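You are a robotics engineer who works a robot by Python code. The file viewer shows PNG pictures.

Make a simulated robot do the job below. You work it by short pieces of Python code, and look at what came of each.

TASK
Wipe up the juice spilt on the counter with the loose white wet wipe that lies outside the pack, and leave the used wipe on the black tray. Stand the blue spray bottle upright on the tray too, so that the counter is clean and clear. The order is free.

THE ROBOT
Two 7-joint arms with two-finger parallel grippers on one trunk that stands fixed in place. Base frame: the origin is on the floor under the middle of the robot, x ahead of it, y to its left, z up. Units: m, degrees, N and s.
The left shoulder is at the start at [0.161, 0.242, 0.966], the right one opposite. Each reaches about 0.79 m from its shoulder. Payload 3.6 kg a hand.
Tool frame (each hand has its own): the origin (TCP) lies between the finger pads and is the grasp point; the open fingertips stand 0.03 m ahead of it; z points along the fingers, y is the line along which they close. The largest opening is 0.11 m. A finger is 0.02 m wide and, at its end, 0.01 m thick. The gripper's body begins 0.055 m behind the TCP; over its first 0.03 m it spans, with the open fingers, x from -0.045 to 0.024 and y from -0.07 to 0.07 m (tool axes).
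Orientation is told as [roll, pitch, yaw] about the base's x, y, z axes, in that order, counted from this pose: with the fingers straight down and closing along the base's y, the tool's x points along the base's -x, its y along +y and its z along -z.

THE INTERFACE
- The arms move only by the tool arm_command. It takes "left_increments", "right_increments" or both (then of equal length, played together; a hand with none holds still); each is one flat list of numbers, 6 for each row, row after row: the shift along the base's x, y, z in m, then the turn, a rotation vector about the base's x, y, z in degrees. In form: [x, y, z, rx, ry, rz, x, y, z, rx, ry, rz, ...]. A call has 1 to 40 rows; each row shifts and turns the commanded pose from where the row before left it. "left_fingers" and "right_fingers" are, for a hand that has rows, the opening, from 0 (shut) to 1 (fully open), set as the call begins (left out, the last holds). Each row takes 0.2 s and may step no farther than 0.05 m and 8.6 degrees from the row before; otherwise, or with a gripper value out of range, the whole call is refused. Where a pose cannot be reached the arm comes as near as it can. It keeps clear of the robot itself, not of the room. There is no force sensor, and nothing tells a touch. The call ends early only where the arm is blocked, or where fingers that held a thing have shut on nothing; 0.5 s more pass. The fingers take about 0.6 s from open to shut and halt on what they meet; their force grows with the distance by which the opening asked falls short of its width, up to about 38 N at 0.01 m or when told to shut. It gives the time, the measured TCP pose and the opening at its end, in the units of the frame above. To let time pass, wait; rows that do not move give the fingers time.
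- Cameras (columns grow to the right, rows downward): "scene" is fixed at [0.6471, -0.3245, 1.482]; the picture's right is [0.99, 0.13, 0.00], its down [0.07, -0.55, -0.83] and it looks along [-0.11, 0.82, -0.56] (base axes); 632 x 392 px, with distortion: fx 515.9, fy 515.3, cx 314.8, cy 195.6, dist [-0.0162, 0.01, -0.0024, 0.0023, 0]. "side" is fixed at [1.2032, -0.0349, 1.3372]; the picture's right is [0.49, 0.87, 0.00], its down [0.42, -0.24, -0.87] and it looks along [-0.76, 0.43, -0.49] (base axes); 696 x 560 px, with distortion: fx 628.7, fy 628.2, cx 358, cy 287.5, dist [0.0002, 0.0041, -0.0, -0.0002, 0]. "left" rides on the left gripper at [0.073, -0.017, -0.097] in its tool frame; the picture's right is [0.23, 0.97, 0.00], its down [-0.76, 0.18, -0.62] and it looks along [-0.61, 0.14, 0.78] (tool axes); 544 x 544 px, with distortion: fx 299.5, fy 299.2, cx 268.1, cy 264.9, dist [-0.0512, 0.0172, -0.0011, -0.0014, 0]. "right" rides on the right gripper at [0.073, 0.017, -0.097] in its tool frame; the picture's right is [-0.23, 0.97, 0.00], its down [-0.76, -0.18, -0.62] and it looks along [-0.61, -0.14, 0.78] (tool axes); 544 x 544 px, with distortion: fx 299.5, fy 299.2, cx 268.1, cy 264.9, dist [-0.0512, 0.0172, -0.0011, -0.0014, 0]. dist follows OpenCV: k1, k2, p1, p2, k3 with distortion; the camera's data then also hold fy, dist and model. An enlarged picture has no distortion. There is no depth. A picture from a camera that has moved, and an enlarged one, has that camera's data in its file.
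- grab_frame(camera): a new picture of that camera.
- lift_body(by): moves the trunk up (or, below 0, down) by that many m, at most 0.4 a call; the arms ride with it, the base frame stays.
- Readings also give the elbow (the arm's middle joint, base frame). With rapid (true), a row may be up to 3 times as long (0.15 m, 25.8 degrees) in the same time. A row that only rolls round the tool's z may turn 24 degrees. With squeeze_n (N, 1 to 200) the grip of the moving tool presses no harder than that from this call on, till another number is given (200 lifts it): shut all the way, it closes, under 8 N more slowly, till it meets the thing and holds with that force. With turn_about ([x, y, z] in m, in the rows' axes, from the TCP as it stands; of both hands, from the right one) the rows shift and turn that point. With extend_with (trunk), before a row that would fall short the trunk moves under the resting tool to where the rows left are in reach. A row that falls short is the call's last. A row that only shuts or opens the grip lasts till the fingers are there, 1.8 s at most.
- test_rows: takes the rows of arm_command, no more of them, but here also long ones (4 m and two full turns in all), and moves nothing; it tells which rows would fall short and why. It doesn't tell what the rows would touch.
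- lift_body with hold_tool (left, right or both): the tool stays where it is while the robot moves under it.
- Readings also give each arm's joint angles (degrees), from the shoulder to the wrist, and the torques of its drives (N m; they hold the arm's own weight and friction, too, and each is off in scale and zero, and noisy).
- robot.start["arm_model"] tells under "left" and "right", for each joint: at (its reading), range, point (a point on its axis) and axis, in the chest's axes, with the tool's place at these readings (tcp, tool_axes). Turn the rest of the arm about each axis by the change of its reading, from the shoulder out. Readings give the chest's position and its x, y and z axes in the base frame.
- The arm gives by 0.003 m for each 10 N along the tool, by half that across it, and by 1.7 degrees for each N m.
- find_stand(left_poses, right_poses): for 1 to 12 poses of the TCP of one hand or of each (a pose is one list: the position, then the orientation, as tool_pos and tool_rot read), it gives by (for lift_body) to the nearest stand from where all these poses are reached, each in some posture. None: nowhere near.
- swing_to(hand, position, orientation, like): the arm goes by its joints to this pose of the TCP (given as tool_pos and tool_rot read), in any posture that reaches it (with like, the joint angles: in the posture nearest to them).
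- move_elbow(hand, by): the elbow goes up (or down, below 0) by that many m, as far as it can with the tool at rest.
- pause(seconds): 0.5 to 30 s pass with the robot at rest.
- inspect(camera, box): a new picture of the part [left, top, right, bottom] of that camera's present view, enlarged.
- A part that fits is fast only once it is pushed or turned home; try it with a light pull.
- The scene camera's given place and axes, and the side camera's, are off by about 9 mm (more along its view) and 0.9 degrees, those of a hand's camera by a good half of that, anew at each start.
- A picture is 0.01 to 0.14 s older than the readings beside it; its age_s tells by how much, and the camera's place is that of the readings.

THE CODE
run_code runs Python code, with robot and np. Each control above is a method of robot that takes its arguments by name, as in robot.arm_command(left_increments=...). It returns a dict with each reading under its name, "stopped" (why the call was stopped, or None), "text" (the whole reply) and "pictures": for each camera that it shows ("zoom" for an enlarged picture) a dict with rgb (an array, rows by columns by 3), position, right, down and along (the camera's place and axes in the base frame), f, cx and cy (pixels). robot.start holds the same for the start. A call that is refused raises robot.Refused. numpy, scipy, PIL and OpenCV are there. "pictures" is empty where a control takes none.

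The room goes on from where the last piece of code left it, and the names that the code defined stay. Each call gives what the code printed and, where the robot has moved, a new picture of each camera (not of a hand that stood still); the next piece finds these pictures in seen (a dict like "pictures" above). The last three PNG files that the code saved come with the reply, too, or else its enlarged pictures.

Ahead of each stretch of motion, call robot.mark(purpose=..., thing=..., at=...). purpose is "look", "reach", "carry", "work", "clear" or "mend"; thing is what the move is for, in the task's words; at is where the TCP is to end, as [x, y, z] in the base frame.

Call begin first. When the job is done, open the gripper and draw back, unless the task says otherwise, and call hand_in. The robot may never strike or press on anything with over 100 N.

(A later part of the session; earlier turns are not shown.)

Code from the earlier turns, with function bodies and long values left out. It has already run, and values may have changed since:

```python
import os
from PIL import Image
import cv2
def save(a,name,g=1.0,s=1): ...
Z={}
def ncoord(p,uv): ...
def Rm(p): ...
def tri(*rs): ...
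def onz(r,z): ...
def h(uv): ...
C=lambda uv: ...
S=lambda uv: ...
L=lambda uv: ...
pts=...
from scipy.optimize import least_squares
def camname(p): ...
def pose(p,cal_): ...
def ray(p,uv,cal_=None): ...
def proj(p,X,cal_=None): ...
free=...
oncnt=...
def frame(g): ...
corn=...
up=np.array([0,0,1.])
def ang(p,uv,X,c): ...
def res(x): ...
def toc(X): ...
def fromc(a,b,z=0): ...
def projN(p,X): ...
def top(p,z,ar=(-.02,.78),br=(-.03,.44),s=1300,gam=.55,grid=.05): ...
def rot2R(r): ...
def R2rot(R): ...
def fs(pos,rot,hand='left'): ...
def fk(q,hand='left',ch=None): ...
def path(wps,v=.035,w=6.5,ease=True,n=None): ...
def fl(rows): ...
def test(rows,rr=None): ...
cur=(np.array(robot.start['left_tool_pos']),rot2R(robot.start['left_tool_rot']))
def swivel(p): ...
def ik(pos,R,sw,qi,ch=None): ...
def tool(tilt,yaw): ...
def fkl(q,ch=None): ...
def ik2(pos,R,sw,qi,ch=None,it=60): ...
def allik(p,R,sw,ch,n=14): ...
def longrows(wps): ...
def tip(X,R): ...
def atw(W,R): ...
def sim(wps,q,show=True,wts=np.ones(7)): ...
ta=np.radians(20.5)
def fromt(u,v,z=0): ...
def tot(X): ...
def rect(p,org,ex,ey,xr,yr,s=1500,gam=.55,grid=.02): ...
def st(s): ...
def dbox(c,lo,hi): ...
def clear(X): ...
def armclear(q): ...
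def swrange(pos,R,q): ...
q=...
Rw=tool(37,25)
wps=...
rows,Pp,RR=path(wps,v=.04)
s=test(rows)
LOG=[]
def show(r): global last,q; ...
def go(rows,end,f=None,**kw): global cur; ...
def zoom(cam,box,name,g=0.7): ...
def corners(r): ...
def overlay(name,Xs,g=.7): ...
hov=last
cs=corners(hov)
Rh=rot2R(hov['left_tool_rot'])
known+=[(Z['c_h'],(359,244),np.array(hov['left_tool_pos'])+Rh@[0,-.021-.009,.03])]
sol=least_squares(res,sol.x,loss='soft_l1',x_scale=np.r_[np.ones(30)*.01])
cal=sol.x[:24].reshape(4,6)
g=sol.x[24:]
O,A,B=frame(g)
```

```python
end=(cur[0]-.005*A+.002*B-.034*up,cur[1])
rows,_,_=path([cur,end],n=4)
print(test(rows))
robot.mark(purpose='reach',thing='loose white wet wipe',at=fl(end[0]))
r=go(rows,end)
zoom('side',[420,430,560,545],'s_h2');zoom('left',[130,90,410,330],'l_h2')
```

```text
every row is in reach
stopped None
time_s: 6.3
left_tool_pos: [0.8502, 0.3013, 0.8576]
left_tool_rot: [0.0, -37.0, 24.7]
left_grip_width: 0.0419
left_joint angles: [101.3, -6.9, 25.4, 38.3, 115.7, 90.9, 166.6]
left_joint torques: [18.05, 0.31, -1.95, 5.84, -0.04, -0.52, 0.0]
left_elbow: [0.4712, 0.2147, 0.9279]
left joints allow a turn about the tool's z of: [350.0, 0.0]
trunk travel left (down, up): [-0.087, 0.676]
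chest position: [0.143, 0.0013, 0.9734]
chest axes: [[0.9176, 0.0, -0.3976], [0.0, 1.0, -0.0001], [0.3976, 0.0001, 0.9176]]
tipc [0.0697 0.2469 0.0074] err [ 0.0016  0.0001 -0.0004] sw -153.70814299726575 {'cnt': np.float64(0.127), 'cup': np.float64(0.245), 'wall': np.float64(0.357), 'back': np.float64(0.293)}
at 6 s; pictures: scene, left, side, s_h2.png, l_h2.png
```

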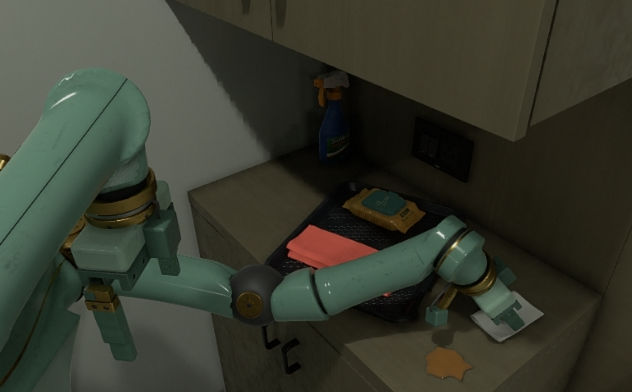

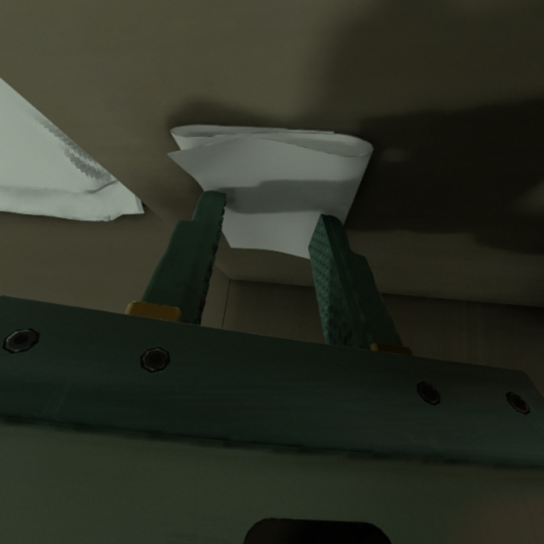

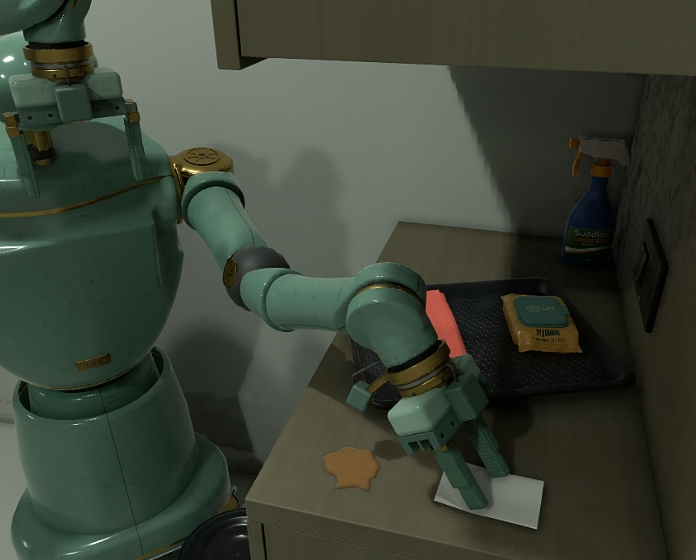

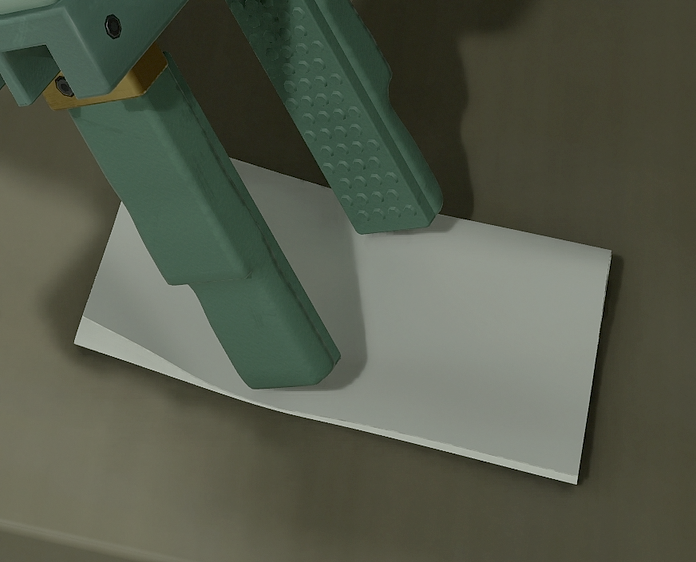

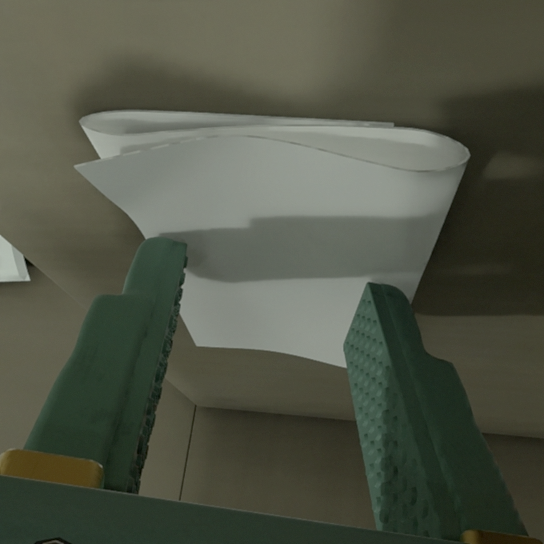

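```python
end=(cur[0]-.0025*up,cur[1])
rows,_,_=path([cur,end],n=1)
robot.mark(purpose='reach',thing='loose white wet wipe',at=fl(end[0]))
r=go(rows,end)
zoom('side',[420,430,560,545],'s_h2');zoom('left',[130,90,410,330],'l_h2')
```

```text
stopped None
time_s: 6.7
left_tool_pos: [0.8498, 0.3013, 0.8573]
left_tool_rot: [0.1, -37.1, 24.8]
left_grip_width: 0.0419
left_joint angles: [101.0, -7.0, 25.4, 38.8, 115.7, 90.9, 166.5]
left_joint torques: [16.08, -0.43, -1.54, 5.23, -0.03, -0.26, 0.03]
left_elbow: [0.4726, 0.2175, 0.9262]
left joints allow a turn about the tool's z of: [350.0, 0.0]
trunk travel left (down, up): [-0.087, 0.676]
chest position: [0.1429, 0.0012, 0.9735]
chest axes: [[0.9177, 0.0, -0.3973], [0.0, 1.0, 0.0], [0.3973, -0.0001, 0.9177]]
tipc [0.07   0.2467 0.0071] err [0.0012 0.0001 0.0018] sw -153.68415191415696 {'cnt': np.float64(0.126), 'cup': np.float64(0.246), 'wall': np.float64(0.357), 'back': np.float64(0.293)}
at 7 s; pictures: scene, side, s_h2.png, l_h2.png
```

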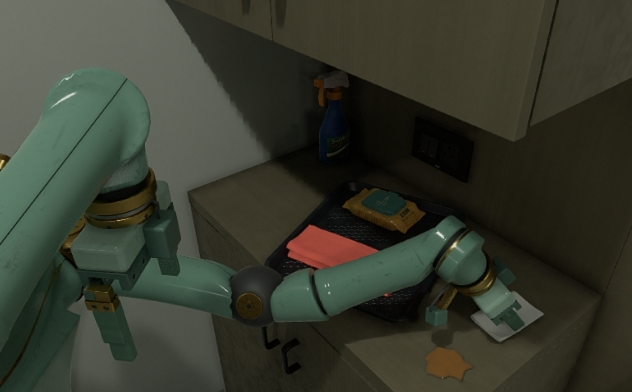

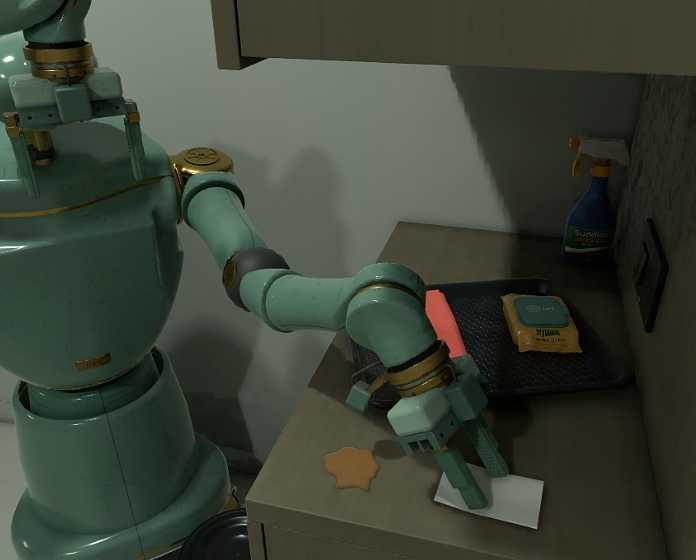

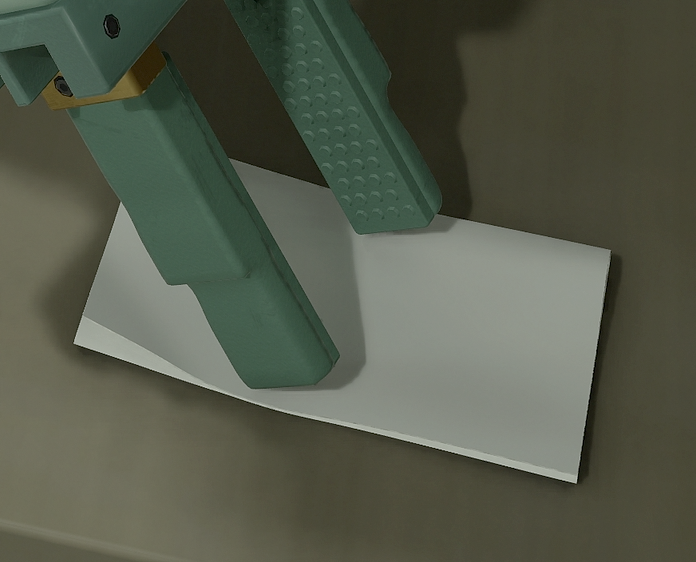

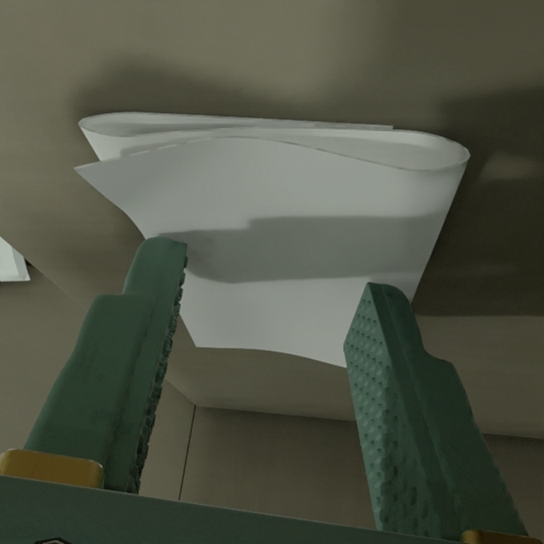

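```python
r=go(np.zeros((1,6)),cur,0.0)
zoom('side',[420,430,560,545],'s_h2');zoom('left',[130,90,410,330],'l_h2');zoom('scene',[460,265,560,350],'c_h2')
```

```text
stopped None
time_s: 11.9
left_tool_pos: [0.8486, 0.3002, 0.8573]
left_tool_rot: [0.2, -37.2, 25.1]
left_grip_width: 0.0037
left_joint angles: [100.9, -7.2, 25.3, 39.0, 115.3, 91.0, 166.9]
left_joint torques: [16.17, 0.0, -1.72, 4.81, 0.0, -0.26, -0.02]
left_elbow: [0.4691, 0.2203, 0.9235]
left joints allow a turn about the tool's z of: [350.0, 0.0]
trunk travel left (down, up): [-0.087, 0.676]
chest position: [0.1427, 0.0011, 0.9734]
chest axes: [[0.9177, 0.0, -0.3972], [0.0, 1.0, 0.0001], [0.3972, -0.0001, 0.9177]]
tipc [0.0702 0.2452 0.0071] err [ 0.     -0.001   0.0018] sw -153.7364540837671 {'cnt': np.float64(0.126), 'cup': np.float64(0.246), 'wall': np.float64(0.357), 'back': np.float64(0.295)}
at 12 s; pictures: scene, left, side, s_h2.png, l_h2.png, c_h2.png
```

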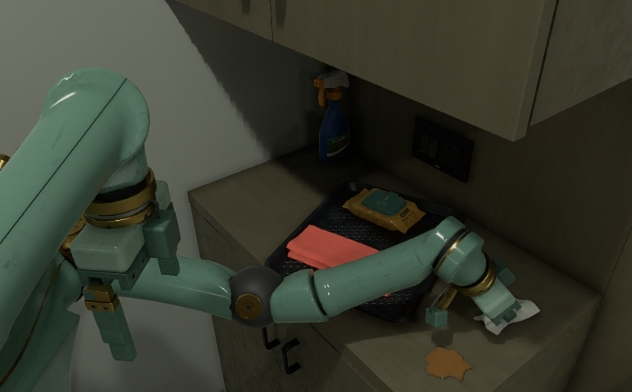

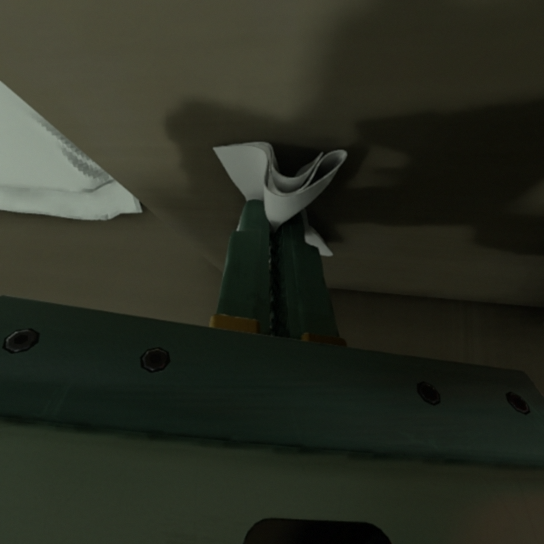

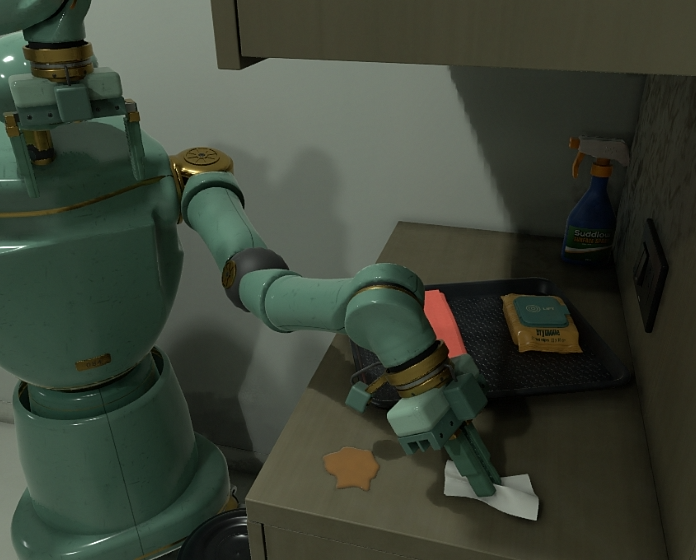

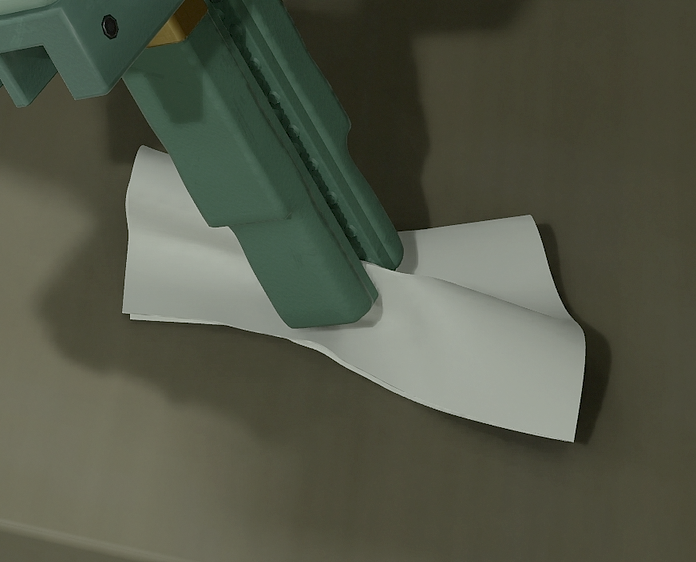

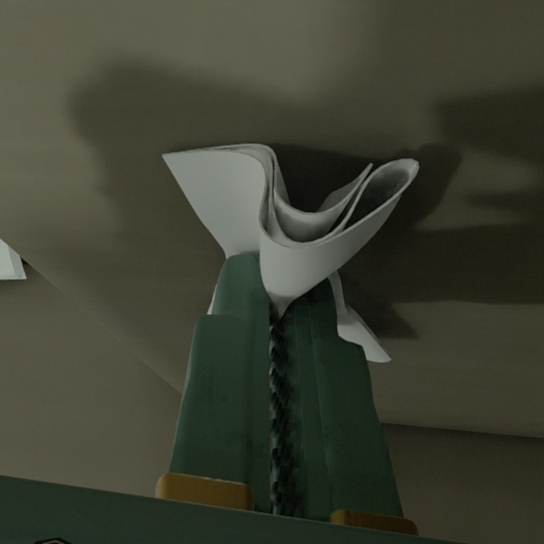

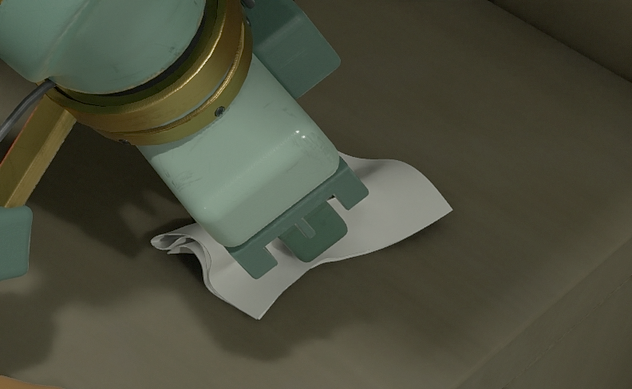

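```python
def con(a,b,z,R): return (fromc(a,b,z)-R@np.array([.01,0,.03]),R)
c0=toc(cur[0]+cur[1]@np.array([.01,0,.03]));print(c0)
zp=c0[2]-.001
Rs=tool(37,10)
w1=[cur,con(.076,.225,.009,tool(37,23)),con(.085,.17,.009,tool(37,12)),con(.087,.148,zp,Rs)]
r1,_,_=path(w1,v=.025,n=5)
w2=[w1[-1],con(.087,.045,zp,Rs)]
r2,_,_=path(w2,v=.016)
rows=np.vstack([r1,r2]);s=test(rows);print(len(rows),s);sim(w1+w2[1:],q)
if s.startswith('every'):
    robot.mark(purpose='work',thing='juice spilt on the counter',at=fl(w2[-1][0]))
    r=go(rows,w2[-1])
    zoom('side',[270,400,470,545],'s_h2');zoom('left',[130,90,410,330],'l_h2');zoom('scene',[380,295,530,392],'c_h2')
```

```text
[ 0.0736  0.2383 -0.0008]
14 every row is in reach
1 [ 98  -9  25  47 115  96 160] err 0.000 sw -154 E [ 0.279 -0.109  0.084] W [0.122 0.11  0.191]
2 [ 88 -15  23  71 113 111 137] err 0.000 sw -152 E [ 0.269 -0.148  0.033] W [0.153 0.066 0.191]
3 [ 84 -18  22  78 112 114 133] err 0.000 sw -152 E [ 0.267 -0.165  0.015] W [0.158 0.046 0.18 ]
4 [ 71 -22   5  98 101 134 129] err 0.000 sw -162 E [ 0.275 -0.213 -0.034] W [ 0.158 -0.057  0.18 ]
stopped None
time_s: 15.1
left_tool_pos: [0.7017, 0.1775, 0.8578]
left_tool_rot: [0.0, -37.3, 10.1]
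left_grip_width: 0.0036
left_joint angles: [71.6, -10.8, -5.1, 98.1, 106.9, 143.3, 133.1]
left_joint torques: [11.49, -2.55, -0.48, 3.19, 0.17, 0.37, -0.06]
left_elbow: [0.409, 0.1822, 0.7832]
left joints allow a turn about the tool's z of: [350.0, -40.0]
trunk travel left (down, up): [-0.087, 0.676]
chest position: [0.1426, 0.0012, 0.9738]
chest axes: [[0.9179, 0.0, -0.3968], [0.0, 1.0, 0.0], [0.3968, -0.0001, 0.9179]]
tipc [0.0829 0.0523 0.0077] err [0.0001 0.0009 0.0033] sw -176.67161997501145 {'cnt': np.float64(0.132), 'cup': np.float64(0.26), 'wall': np.float64(0.347), 'back': np.float64(0.472)}
at 15 s; pictures: scene, left, side, s_h2.png, l_h2.png, c_h2.png
```

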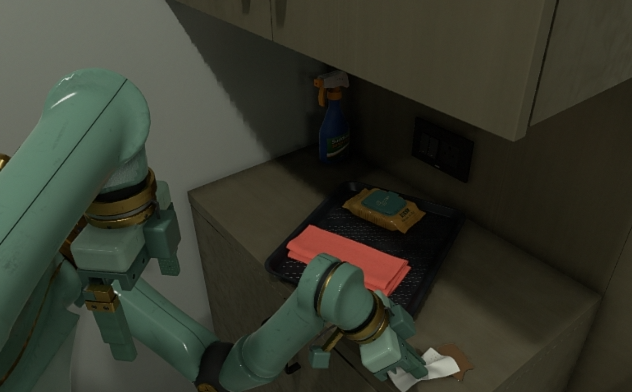

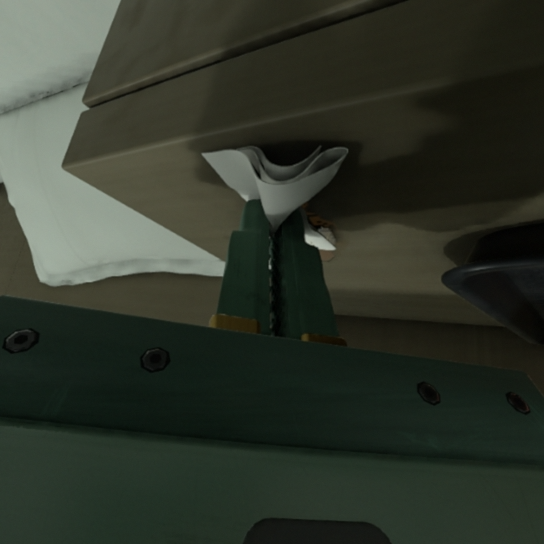

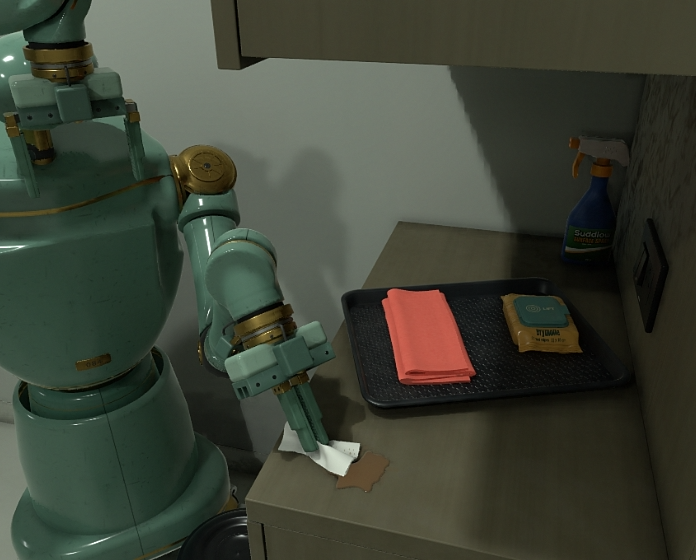

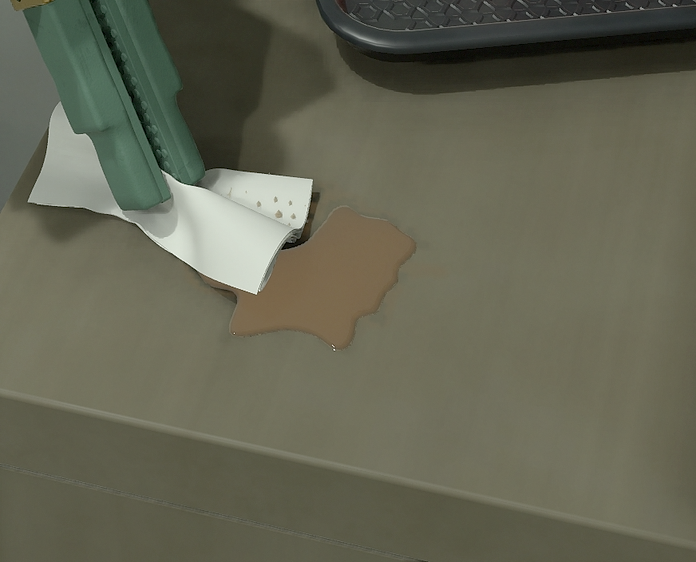

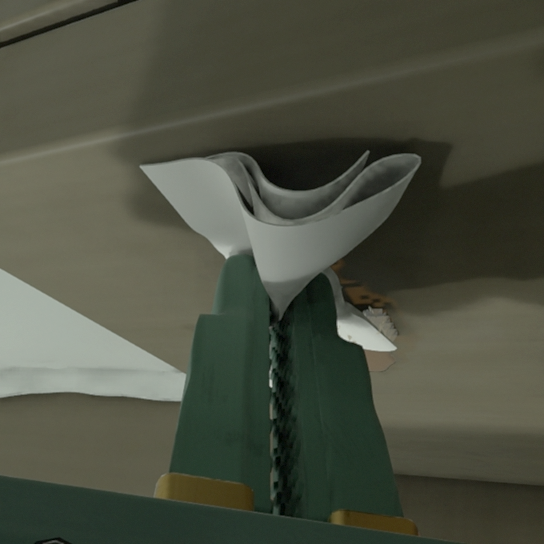

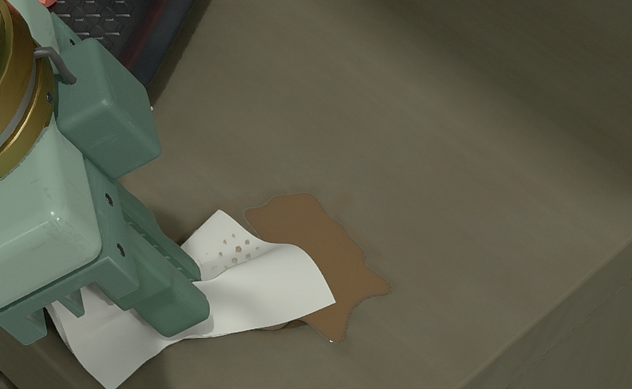

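```python
def spillmap(name='m.png',gam=.7):
    zoom('side',[240,395,480,555],'s_m');zoom('scene',[360,290,540,392],'c_m')
    Image.fromarray(np.hstack([rect(Z[k],O+.0005*up,B,A,(-.01,.2),(-.01,.17),s=3500,grid=.02,gam=gam) for k in ('c_m','s_m')])).save(name)
spillmap()
```

```text
at 15 s; pictures: s_m.png, c_m.png, m.png
```

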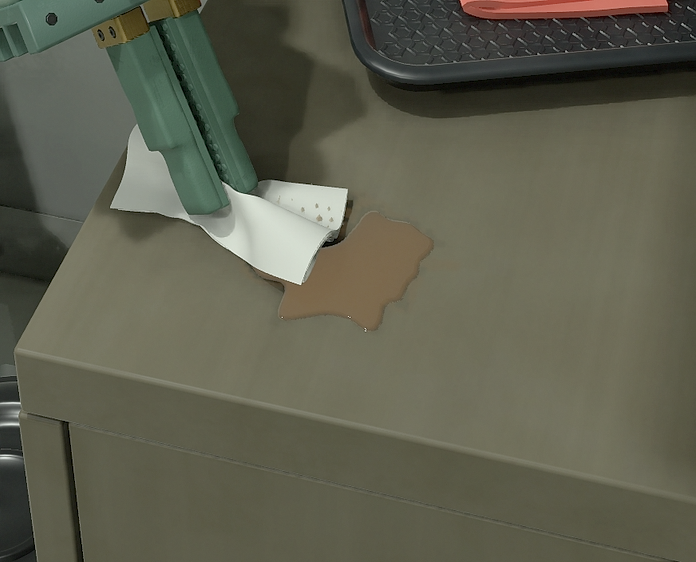

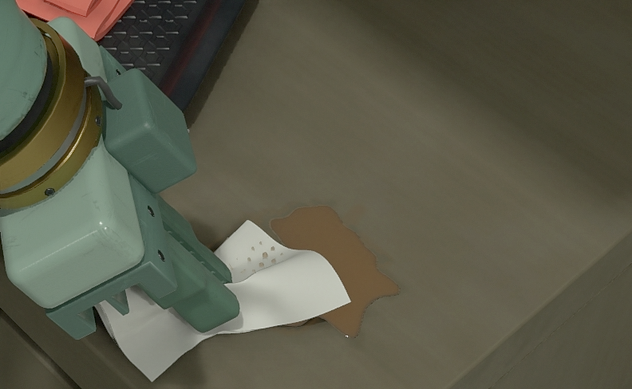

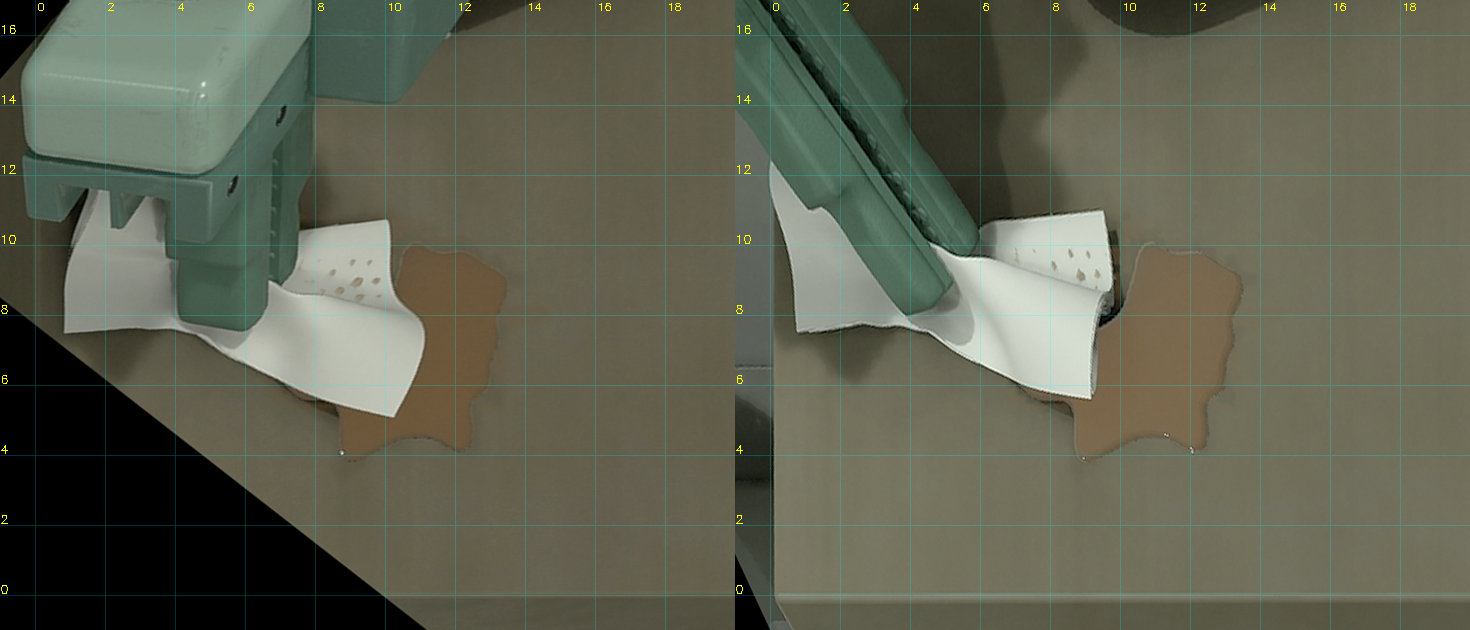

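```python
zp=-.0013
w=[cur]+[con(a,b,zp,Rs) for a,b in [(.07,.06),(.066,.085),(.066,.125),(.056,.137),(.046,.125),(.046,.085),(.06,.07),(.085,.075),(.092,.095),(.09,.13),(.085,.15)]]
rows,_,_=path(w,v=.009);s=test(rows);print(len(rows),s);qs=sim(w,q)
for i in (3,10): print(swrange(*w[i+1],qs[i]))
```

```text
33 every row is in reach
1 [ 74 -12  -3  91 112 135 139] err 0.000 sw -175 E [ 0.295 -0.166 -0.031] W [ 0.141 -0.042  0.18 ]
2 [ 77 -11   0  86 116 129 141] err 0.000 sw -174 E [ 0.293 -0.156 -0.02 ] W [ 0.137 -0.017  0.18 ]
3 [ 81  -9   4  78 122 121 144] err 0.000 sw -172 E [ 0.293 -0.139 -0.002] W [0.137 0.023 0.18 ]
4 [ 83  -9   5  72 124 116 146] err 0.000 sw -171 E [ 0.289 -0.135  0.01 ] W [0.127 0.035 0.18 ]
5 [ 83 -11   4  72 123 117 148] err 0.000 sw -171 E [ 0.284 -0.141  0.01 ] W [0.117 0.023 0.18 ]
6 [ 79 -13   0  81 118 124 145] err 0.000 sw -172 E [ 0.283 -0.16  -0.008] W [ 0.117 -0.017  0.18 ]
7 [ 76 -13  -2  87 114 131 142] err 0.000 sw -174 E [ 0.29  -0.165 -0.022] W [ 0.131 -0.032  0.18 ]
8 [ 74 -10  -1  92 113 136 136] err 0.000 sw -175 E [ 0.301 -0.158 -0.033] W [ 0.156 -0.027  0.18 ]
9 [ 75  -9   1  90 116 133 136] err 0.000 sw -174 E [ 0.304 -0.149 -0.029] W [ 0.163 -0.007  0.18 ]
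10 [ 79  -8   5  83 121 125 139] err 0.000 sw -172 E [ 0.303 -0.135 -0.012] W [0.161 0.028 0.18 ]
11 [ 81  -7   7  77 124 120 141] err 0.000 sw -170 E [ 0.3   -0.127  0.   ] W [0.156 0.048 0.18 ]
[(-211, 0.054), (-201, 0.075), (-191, 0.082), (-181, 0.092), (-171, 0.106), (-161, 0.115), (-151, 0.125)]
[(-210, 0.038), (-200, 0.059), (-190, 0.069), (-180, 0.081), (-170, 0.095), (-160, 0.106), (-150, 0.116)]
at 15 s; pictures: scene, side
```

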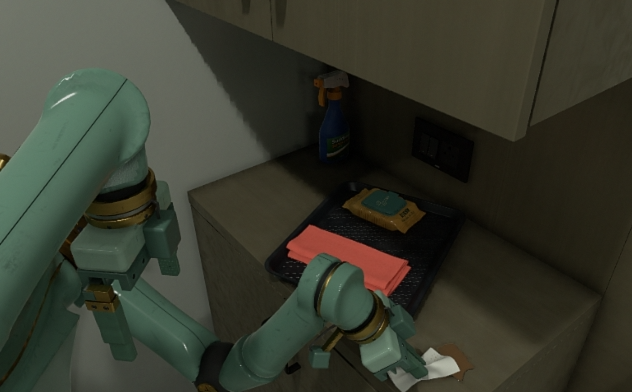

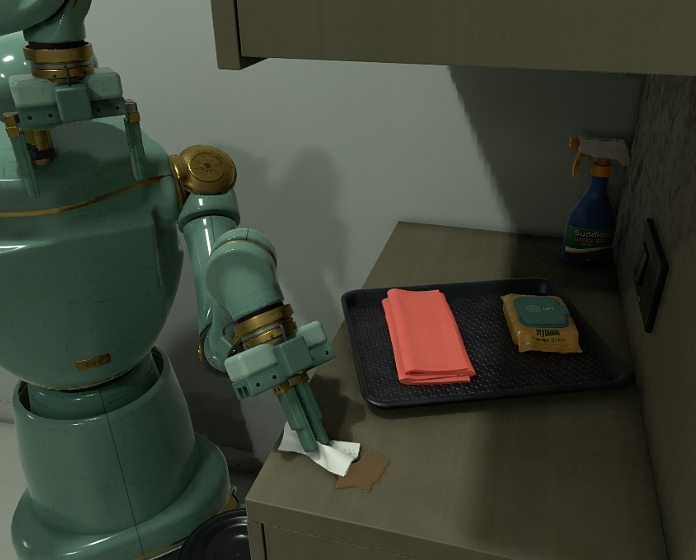

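```python
robot.mark(purpose='work',thing='juice spilt on the counter',at=fl(w[-1][0]))
r=go(rows,w[-1])
zoom('left',[130,90,410,330],'l_h2');spillmap();os.remove('c_m.png')
```

```text
stopped None
time_s: 22.0
left_tool_pos: [0.7767, 0.2484, 0.8583]
left_tool_rot: [-0.2, -36.9, 10.1]
left_grip_width: 0.0036
left_joint angles: [81.7, -7.3, 7.3, 77.3, 123.2, 120.7, 140.5]
left_joint torques: [13.85, -0.65, -0.74, 4.37, -0.05, -0.45, 0.03]
left_elbow: [0.4407, 0.2064, 0.8314]
left joints allow a turn about the tool's z of: [340.0, -40.0]
trunk travel left (down, up): [-0.087, 0.676]
chest position: [0.1429, 0.0001, 0.9739]
chest axes: [[0.918, 0.0001, -0.3965], [-0.0001, 1.0, 0.0001], [0.3965, -0.0001, 0.918]]
tipc [0.0801 0.1553 0.008 ] err [-0.0006 -0.001   0.0033] sw -169.93565266434132 {'cnt': np.float64(0.096), 'cup': np.float64(0.247), 'wall': np.float64(0.35), 'back': np.float64(0.368)}
at 22 s; pictures: scene, left, side, l_h2.png, s_m.png, m.png
```

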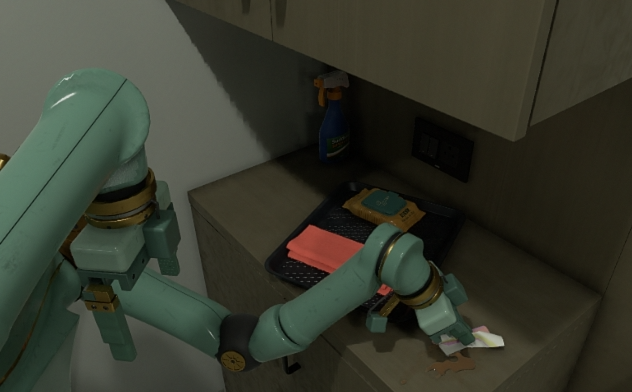

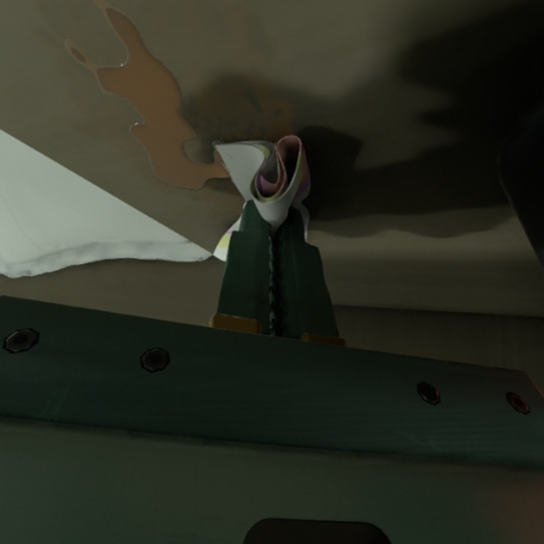

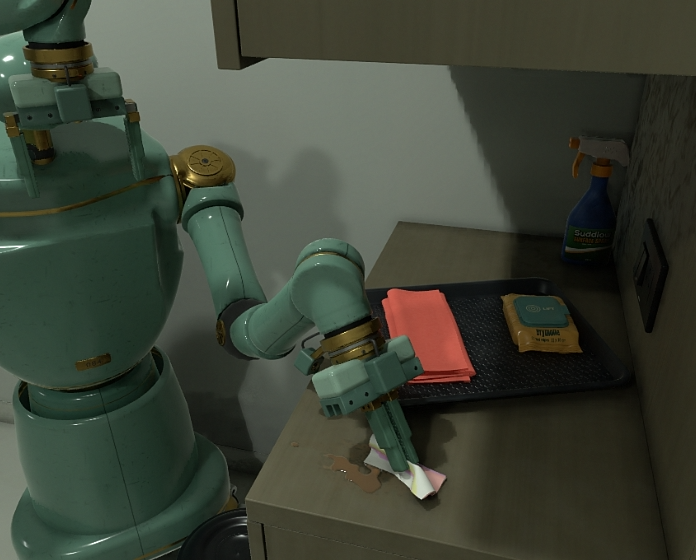

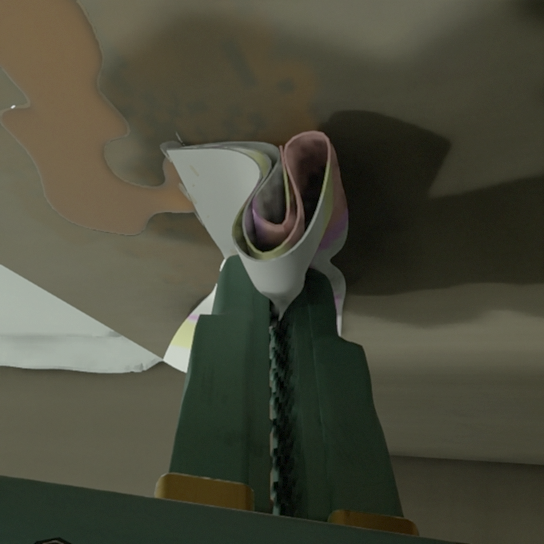

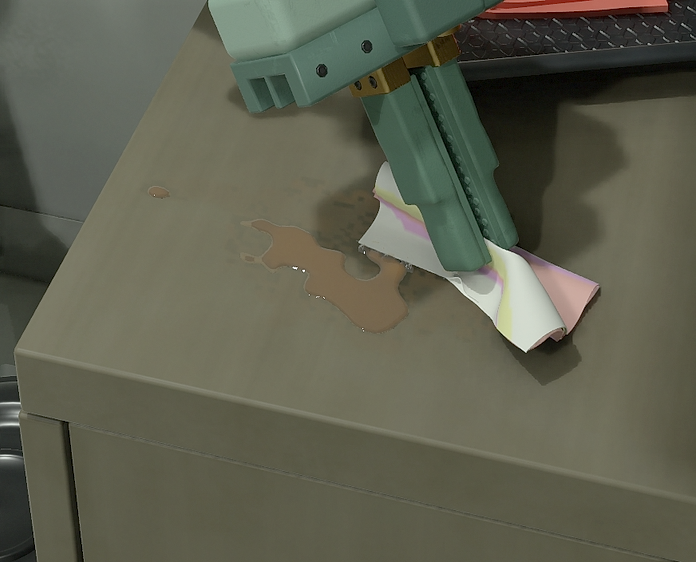

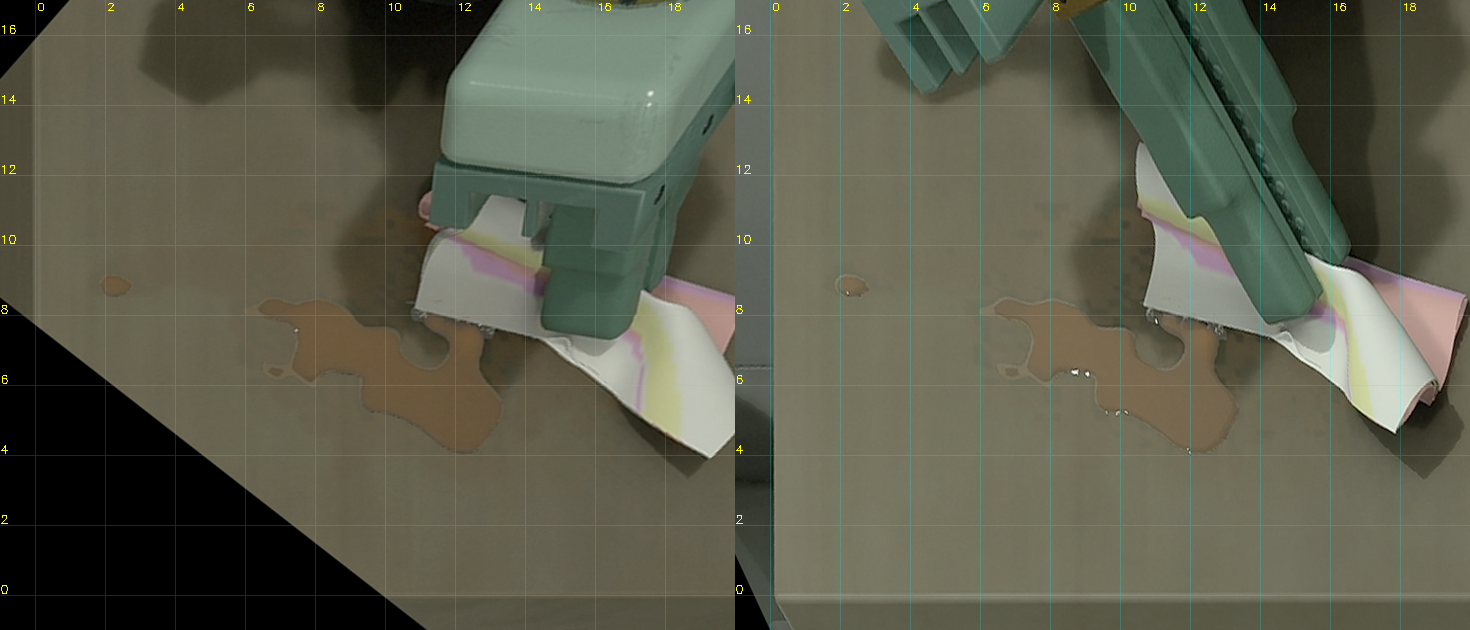

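```python
zp=-.0007
w=[cur]+[con(a,b,zp,Rs) for a,b in [(.06,.145),(.045,.128),(.048,.11),(.06,.092),(.066,.072),(.076,.045),(.084,.024)]]
r1,_,_=path(w[:3],v=.012,ease=False);r2,_,_=path(w[2:6],v=.0035,ease=False);r3,_,_=path(w[5:],v=.009)
rows=np.vstack([r1,r2,r3]);s=test(rows);print(len(rows),s)
if s.startswith('every'):
    robot.mark(purpose='work',thing='juice spilt on the counter',at=fl(w[-1][0]))
    r=go(rows,w[-1])
    zoom('left',[130,90,410,330],'l_h2');spillmap();os.remove('c_m.png')
```

```text
31 every row is in reach
stopped None
time_s: 28.5
left_tool_pos: [0.6899, 0.1605, 0.8575]
left_tool_rot: [0.0, -37.4, 10.1]
left_grip_width: 0.0036
left_joint angles: [70.0, -13.3, -6.5, 100.5, 102.2, 145.9, 131.2]
left_joint torques: [10.97, -2.61, -0.46, 2.79, 0.17, 0.42, -0.07]
left_elbow: [0.4009, 0.1676, 0.7789]
left joints allow a turn about the tool's z of: [360.0, -40.0]
trunk travel left (down, up): [-0.087, 0.676]
chest position: [0.1429, 0.0002, 0.9744]
chest axes: [[0.9182, 0.0, -0.3961], [0.0, 1.0, 0.0001], [0.3961, 0.0, 0.9182]]
tipc [0.0792 0.032  0.0074] err [0.001  0.0008 0.0019] sw -175.71293915016471 {'cnt': np.float64(0.147), 'cup': np.float64(0.268), 'wall': np.float64(0.35), 'back': np.float64(0.493)}
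at 29 s; pictures: scene, left, side, l_h2.png, s_m.png, m.png
```

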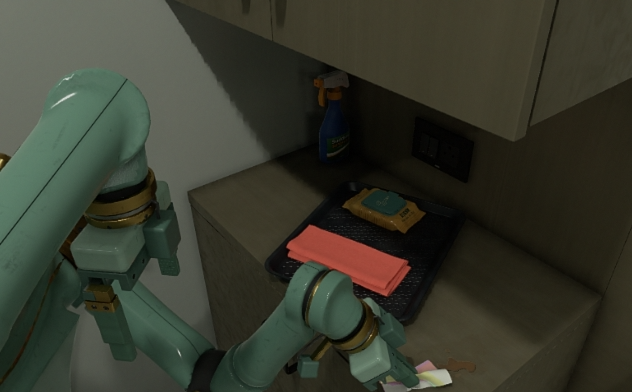

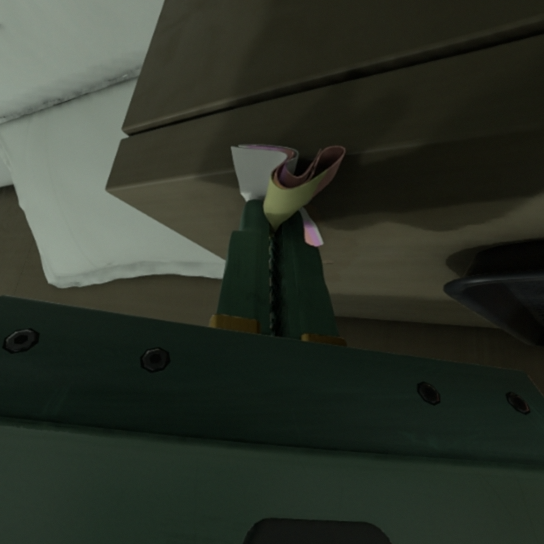

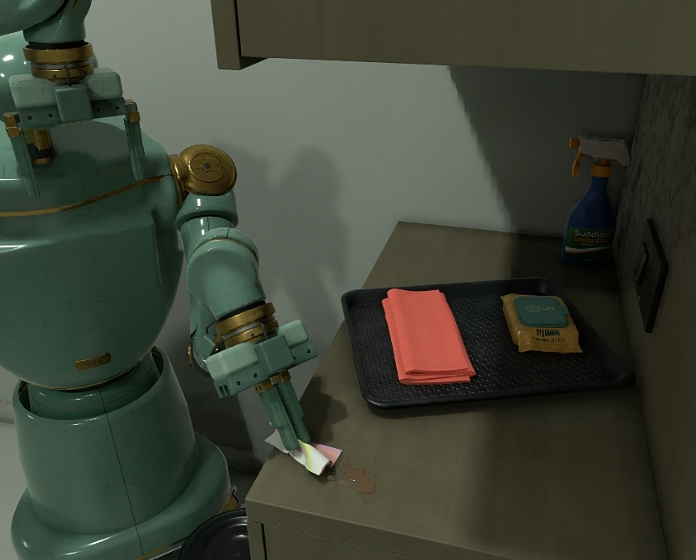

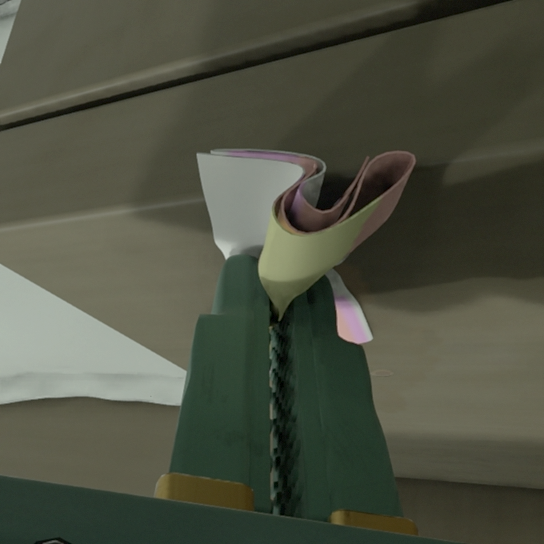

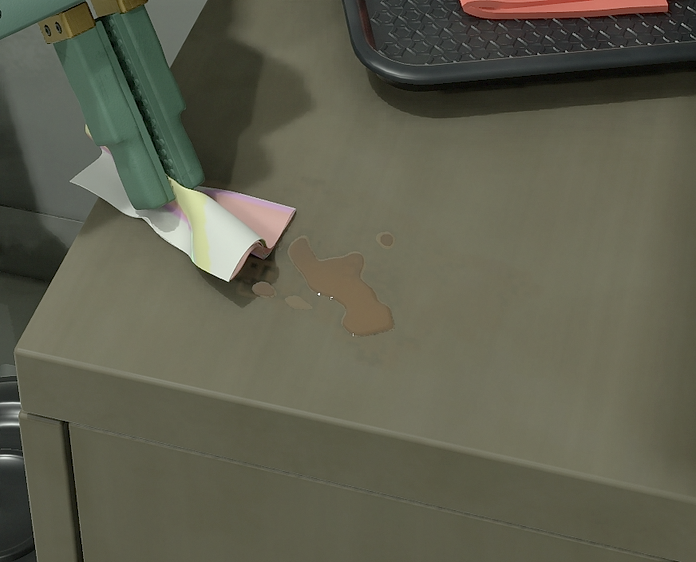

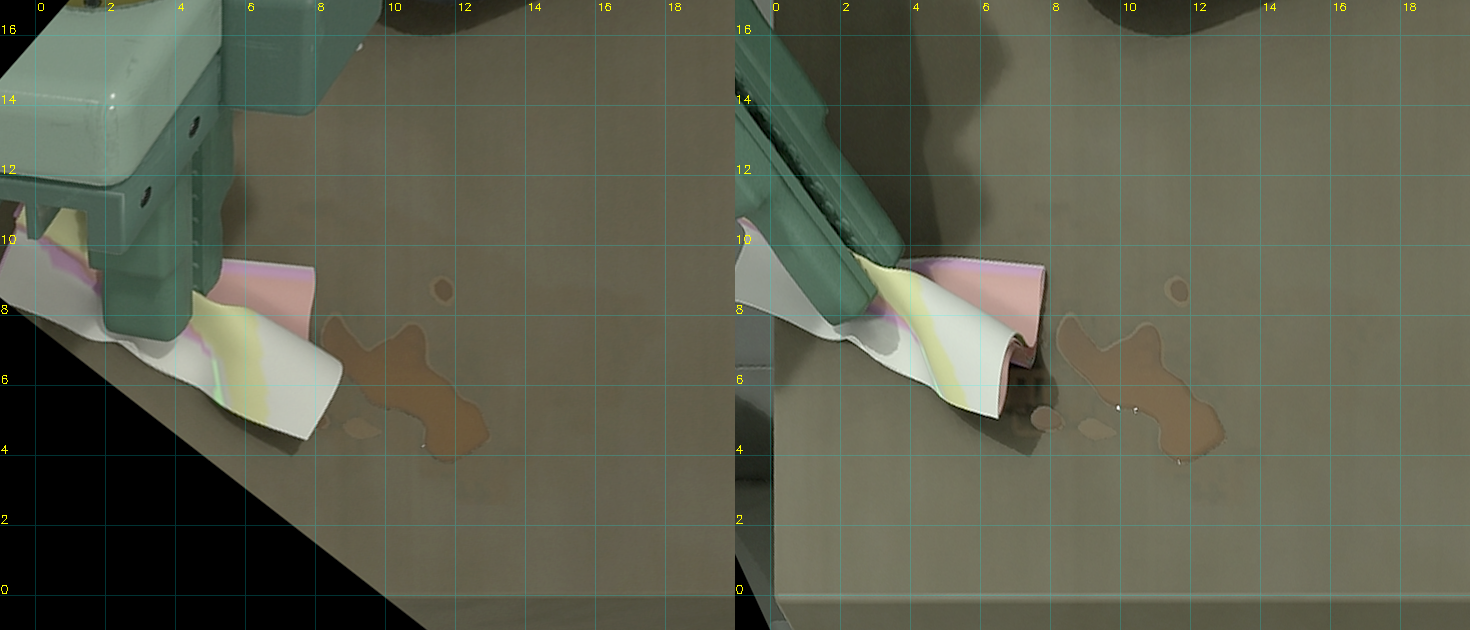

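```python
Rs2=tool(20,10)
w1=[cur,con(.075,.05,.004,tool(33,10)),con(.062,.085,.005,tool(23,10)),con(.058,.1,zp,Rs2)]
w2=[w1[-1]]+[con(a,b,zp,Rs2) for a,b in [(.05,.1),(.05,.09),(.064,.088),(.078,.086),(.084,.074),(.074,.064),(.066,.058)]]
r1,_,_=path(w1,v=.02);r2,_,_=path(w2,v=.0035,ease=False)
rows=np.vstack([r1,r2]);s=test(rows);print(len(rows),s);qs=sim(w1+w2[1:],q);print([armclear(x)['cnt'] for x in qs])
```

```text
31 every row is in reach
1 [ 76 -12  -3  90 105 145 132] err 0.000 sw -175 E [ 0.29  -0.163 -0.021] W [ 0.139 -0.041  0.194]
2 [ 88 -10   3  68 110 143 133] err 0.000 sw -173 E [ 0.278 -0.132  0.037] W [0.106 0.022 0.211]
3 [ 93 -10   6  58 113 137 137] err 0.000 sw -171 E [ 0.275 -0.124  0.059] W [0.096 0.046 0.209]
4 [ 94 -11   7  55 115 134 140] err 0.000 sw -170 E [ 0.272 -0.125  0.066] W [0.088 0.046 0.209]
5 [ 93 -11   5  58 113 137 138] err 0.000 sw -171 E [ 0.271 -0.129  0.059] W [0.088 0.036 0.209]
6 [ 90 -10   3  64 110 143 133] err 0.000 sw -173 E [ 0.278 -0.126  0.045] W [0.102 0.034 0.209]
7 [ 88  -8   1  69 107 150 128] err 0.000 sw -175 E [ 0.286 -0.122  0.034] W [0.116 0.032 0.209]
8 [ 86  -7  -2  73 103 158 123] err 0.000 sw -178 E [ 0.292 -0.121  0.023] W [0.122 0.02  0.209]
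9 [ 86  -8  -2  73 103 157 125] err 0.000 sw -178 E [ 0.286 -0.128  0.024] W [0.112 0.01  0.209]
10 [ 86  -9  -2  71 104 155 127] err 0.000 sw -178 E [ 0.281 -0.133  0.027] W [0.104 0.004 0.209]
[np.float64(0.134), np.float64(0.123), np.float64(0.126), np.float64(0.131), np.float64(0.13), np.float64(0.122), np.float64(0.114), np.float64(0.111), np.float64(0.117), np.float64(0.122)]
at 29 s; pictures: scene, side
```

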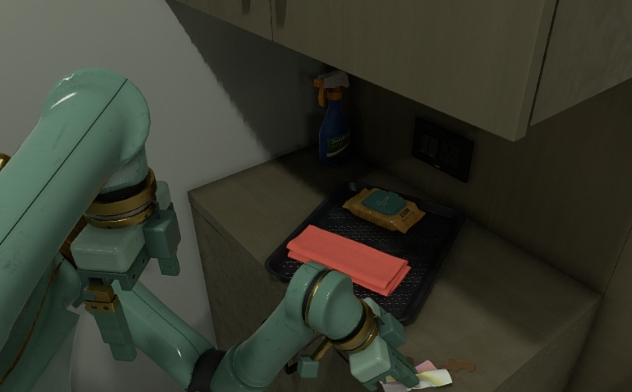

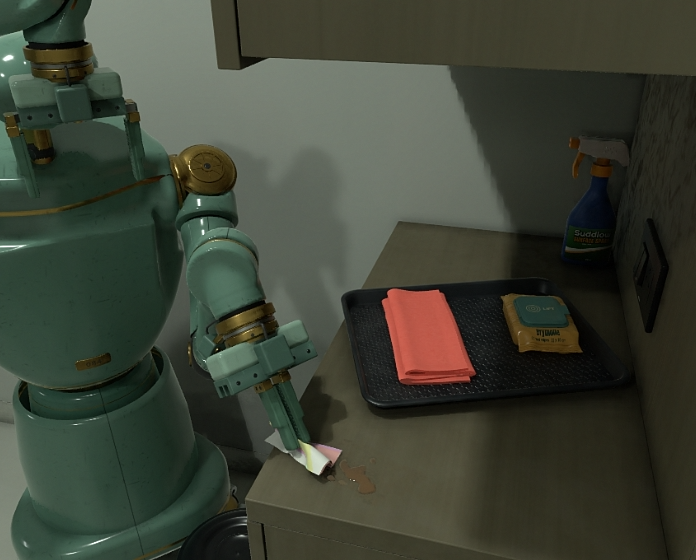

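```python
w2=[w1[-1]]+[con(a,b,zp,Rs2) for a,b in [(.05,.1),(.05,.09),(.064,.088),(.078,.086),(.082,.074),(.072,.062),(.064,.042)]]
r2,_,_=path(w2,v=.0035,ease=False)
rows=np.vstack([r1,r2]);s=test(rows);print(len(rows),s)
if s.startswith('every'):
    robot.mark(purpose='work',thing='juice spilt on the counter',at=fl(w2[-1][0]))
    r=go(rows,w2[-1])
    zoom('left',[130,90,410,330],'l_h2');spillmap();os.remove('c_m.png')
```

```text
35 every row is in reach
stopped None
time_s: 36.0
left_tool_pos: [0.7237, 0.1612, 0.8595]
left_tool_rot: [0.1, -20.1, 10.1]
left_grip_width: 0.0036
left_joint angles: [85.3, -9.1, -5.1, 74.9, 97.9, 164.2, 121.3]
left_joint torques: [14.12, -1.48, -0.21, 4.72, 0.09, 0.12, -0.05]
left_elbow: [0.4437, 0.1895, 0.8482]
left joints allow a turn about the tool's z of: [340.0, -50.0]
trunk travel left (down, up): [-0.087, 0.676]
chest position: [0.1432, 0.0002, 0.9739]
chest axes: [[0.9179, -0.0001, -0.3968], [0.0, 1.0, -0.0001], [0.3968, 0.0, 0.9179]]
tipc [0.0604 0.0499 0.005 ] err [-0.0011  0.0014  0.0023] sw 179.73308035140386 {'cnt': np.float64(0.124), 'cup': np.float64(0.221), 'wall': np.float64(0.357), 'back': np.float64(0.427)}
at 36 s; pictures: scene, left, side, l_h2.png, s_m.png, m.png
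```

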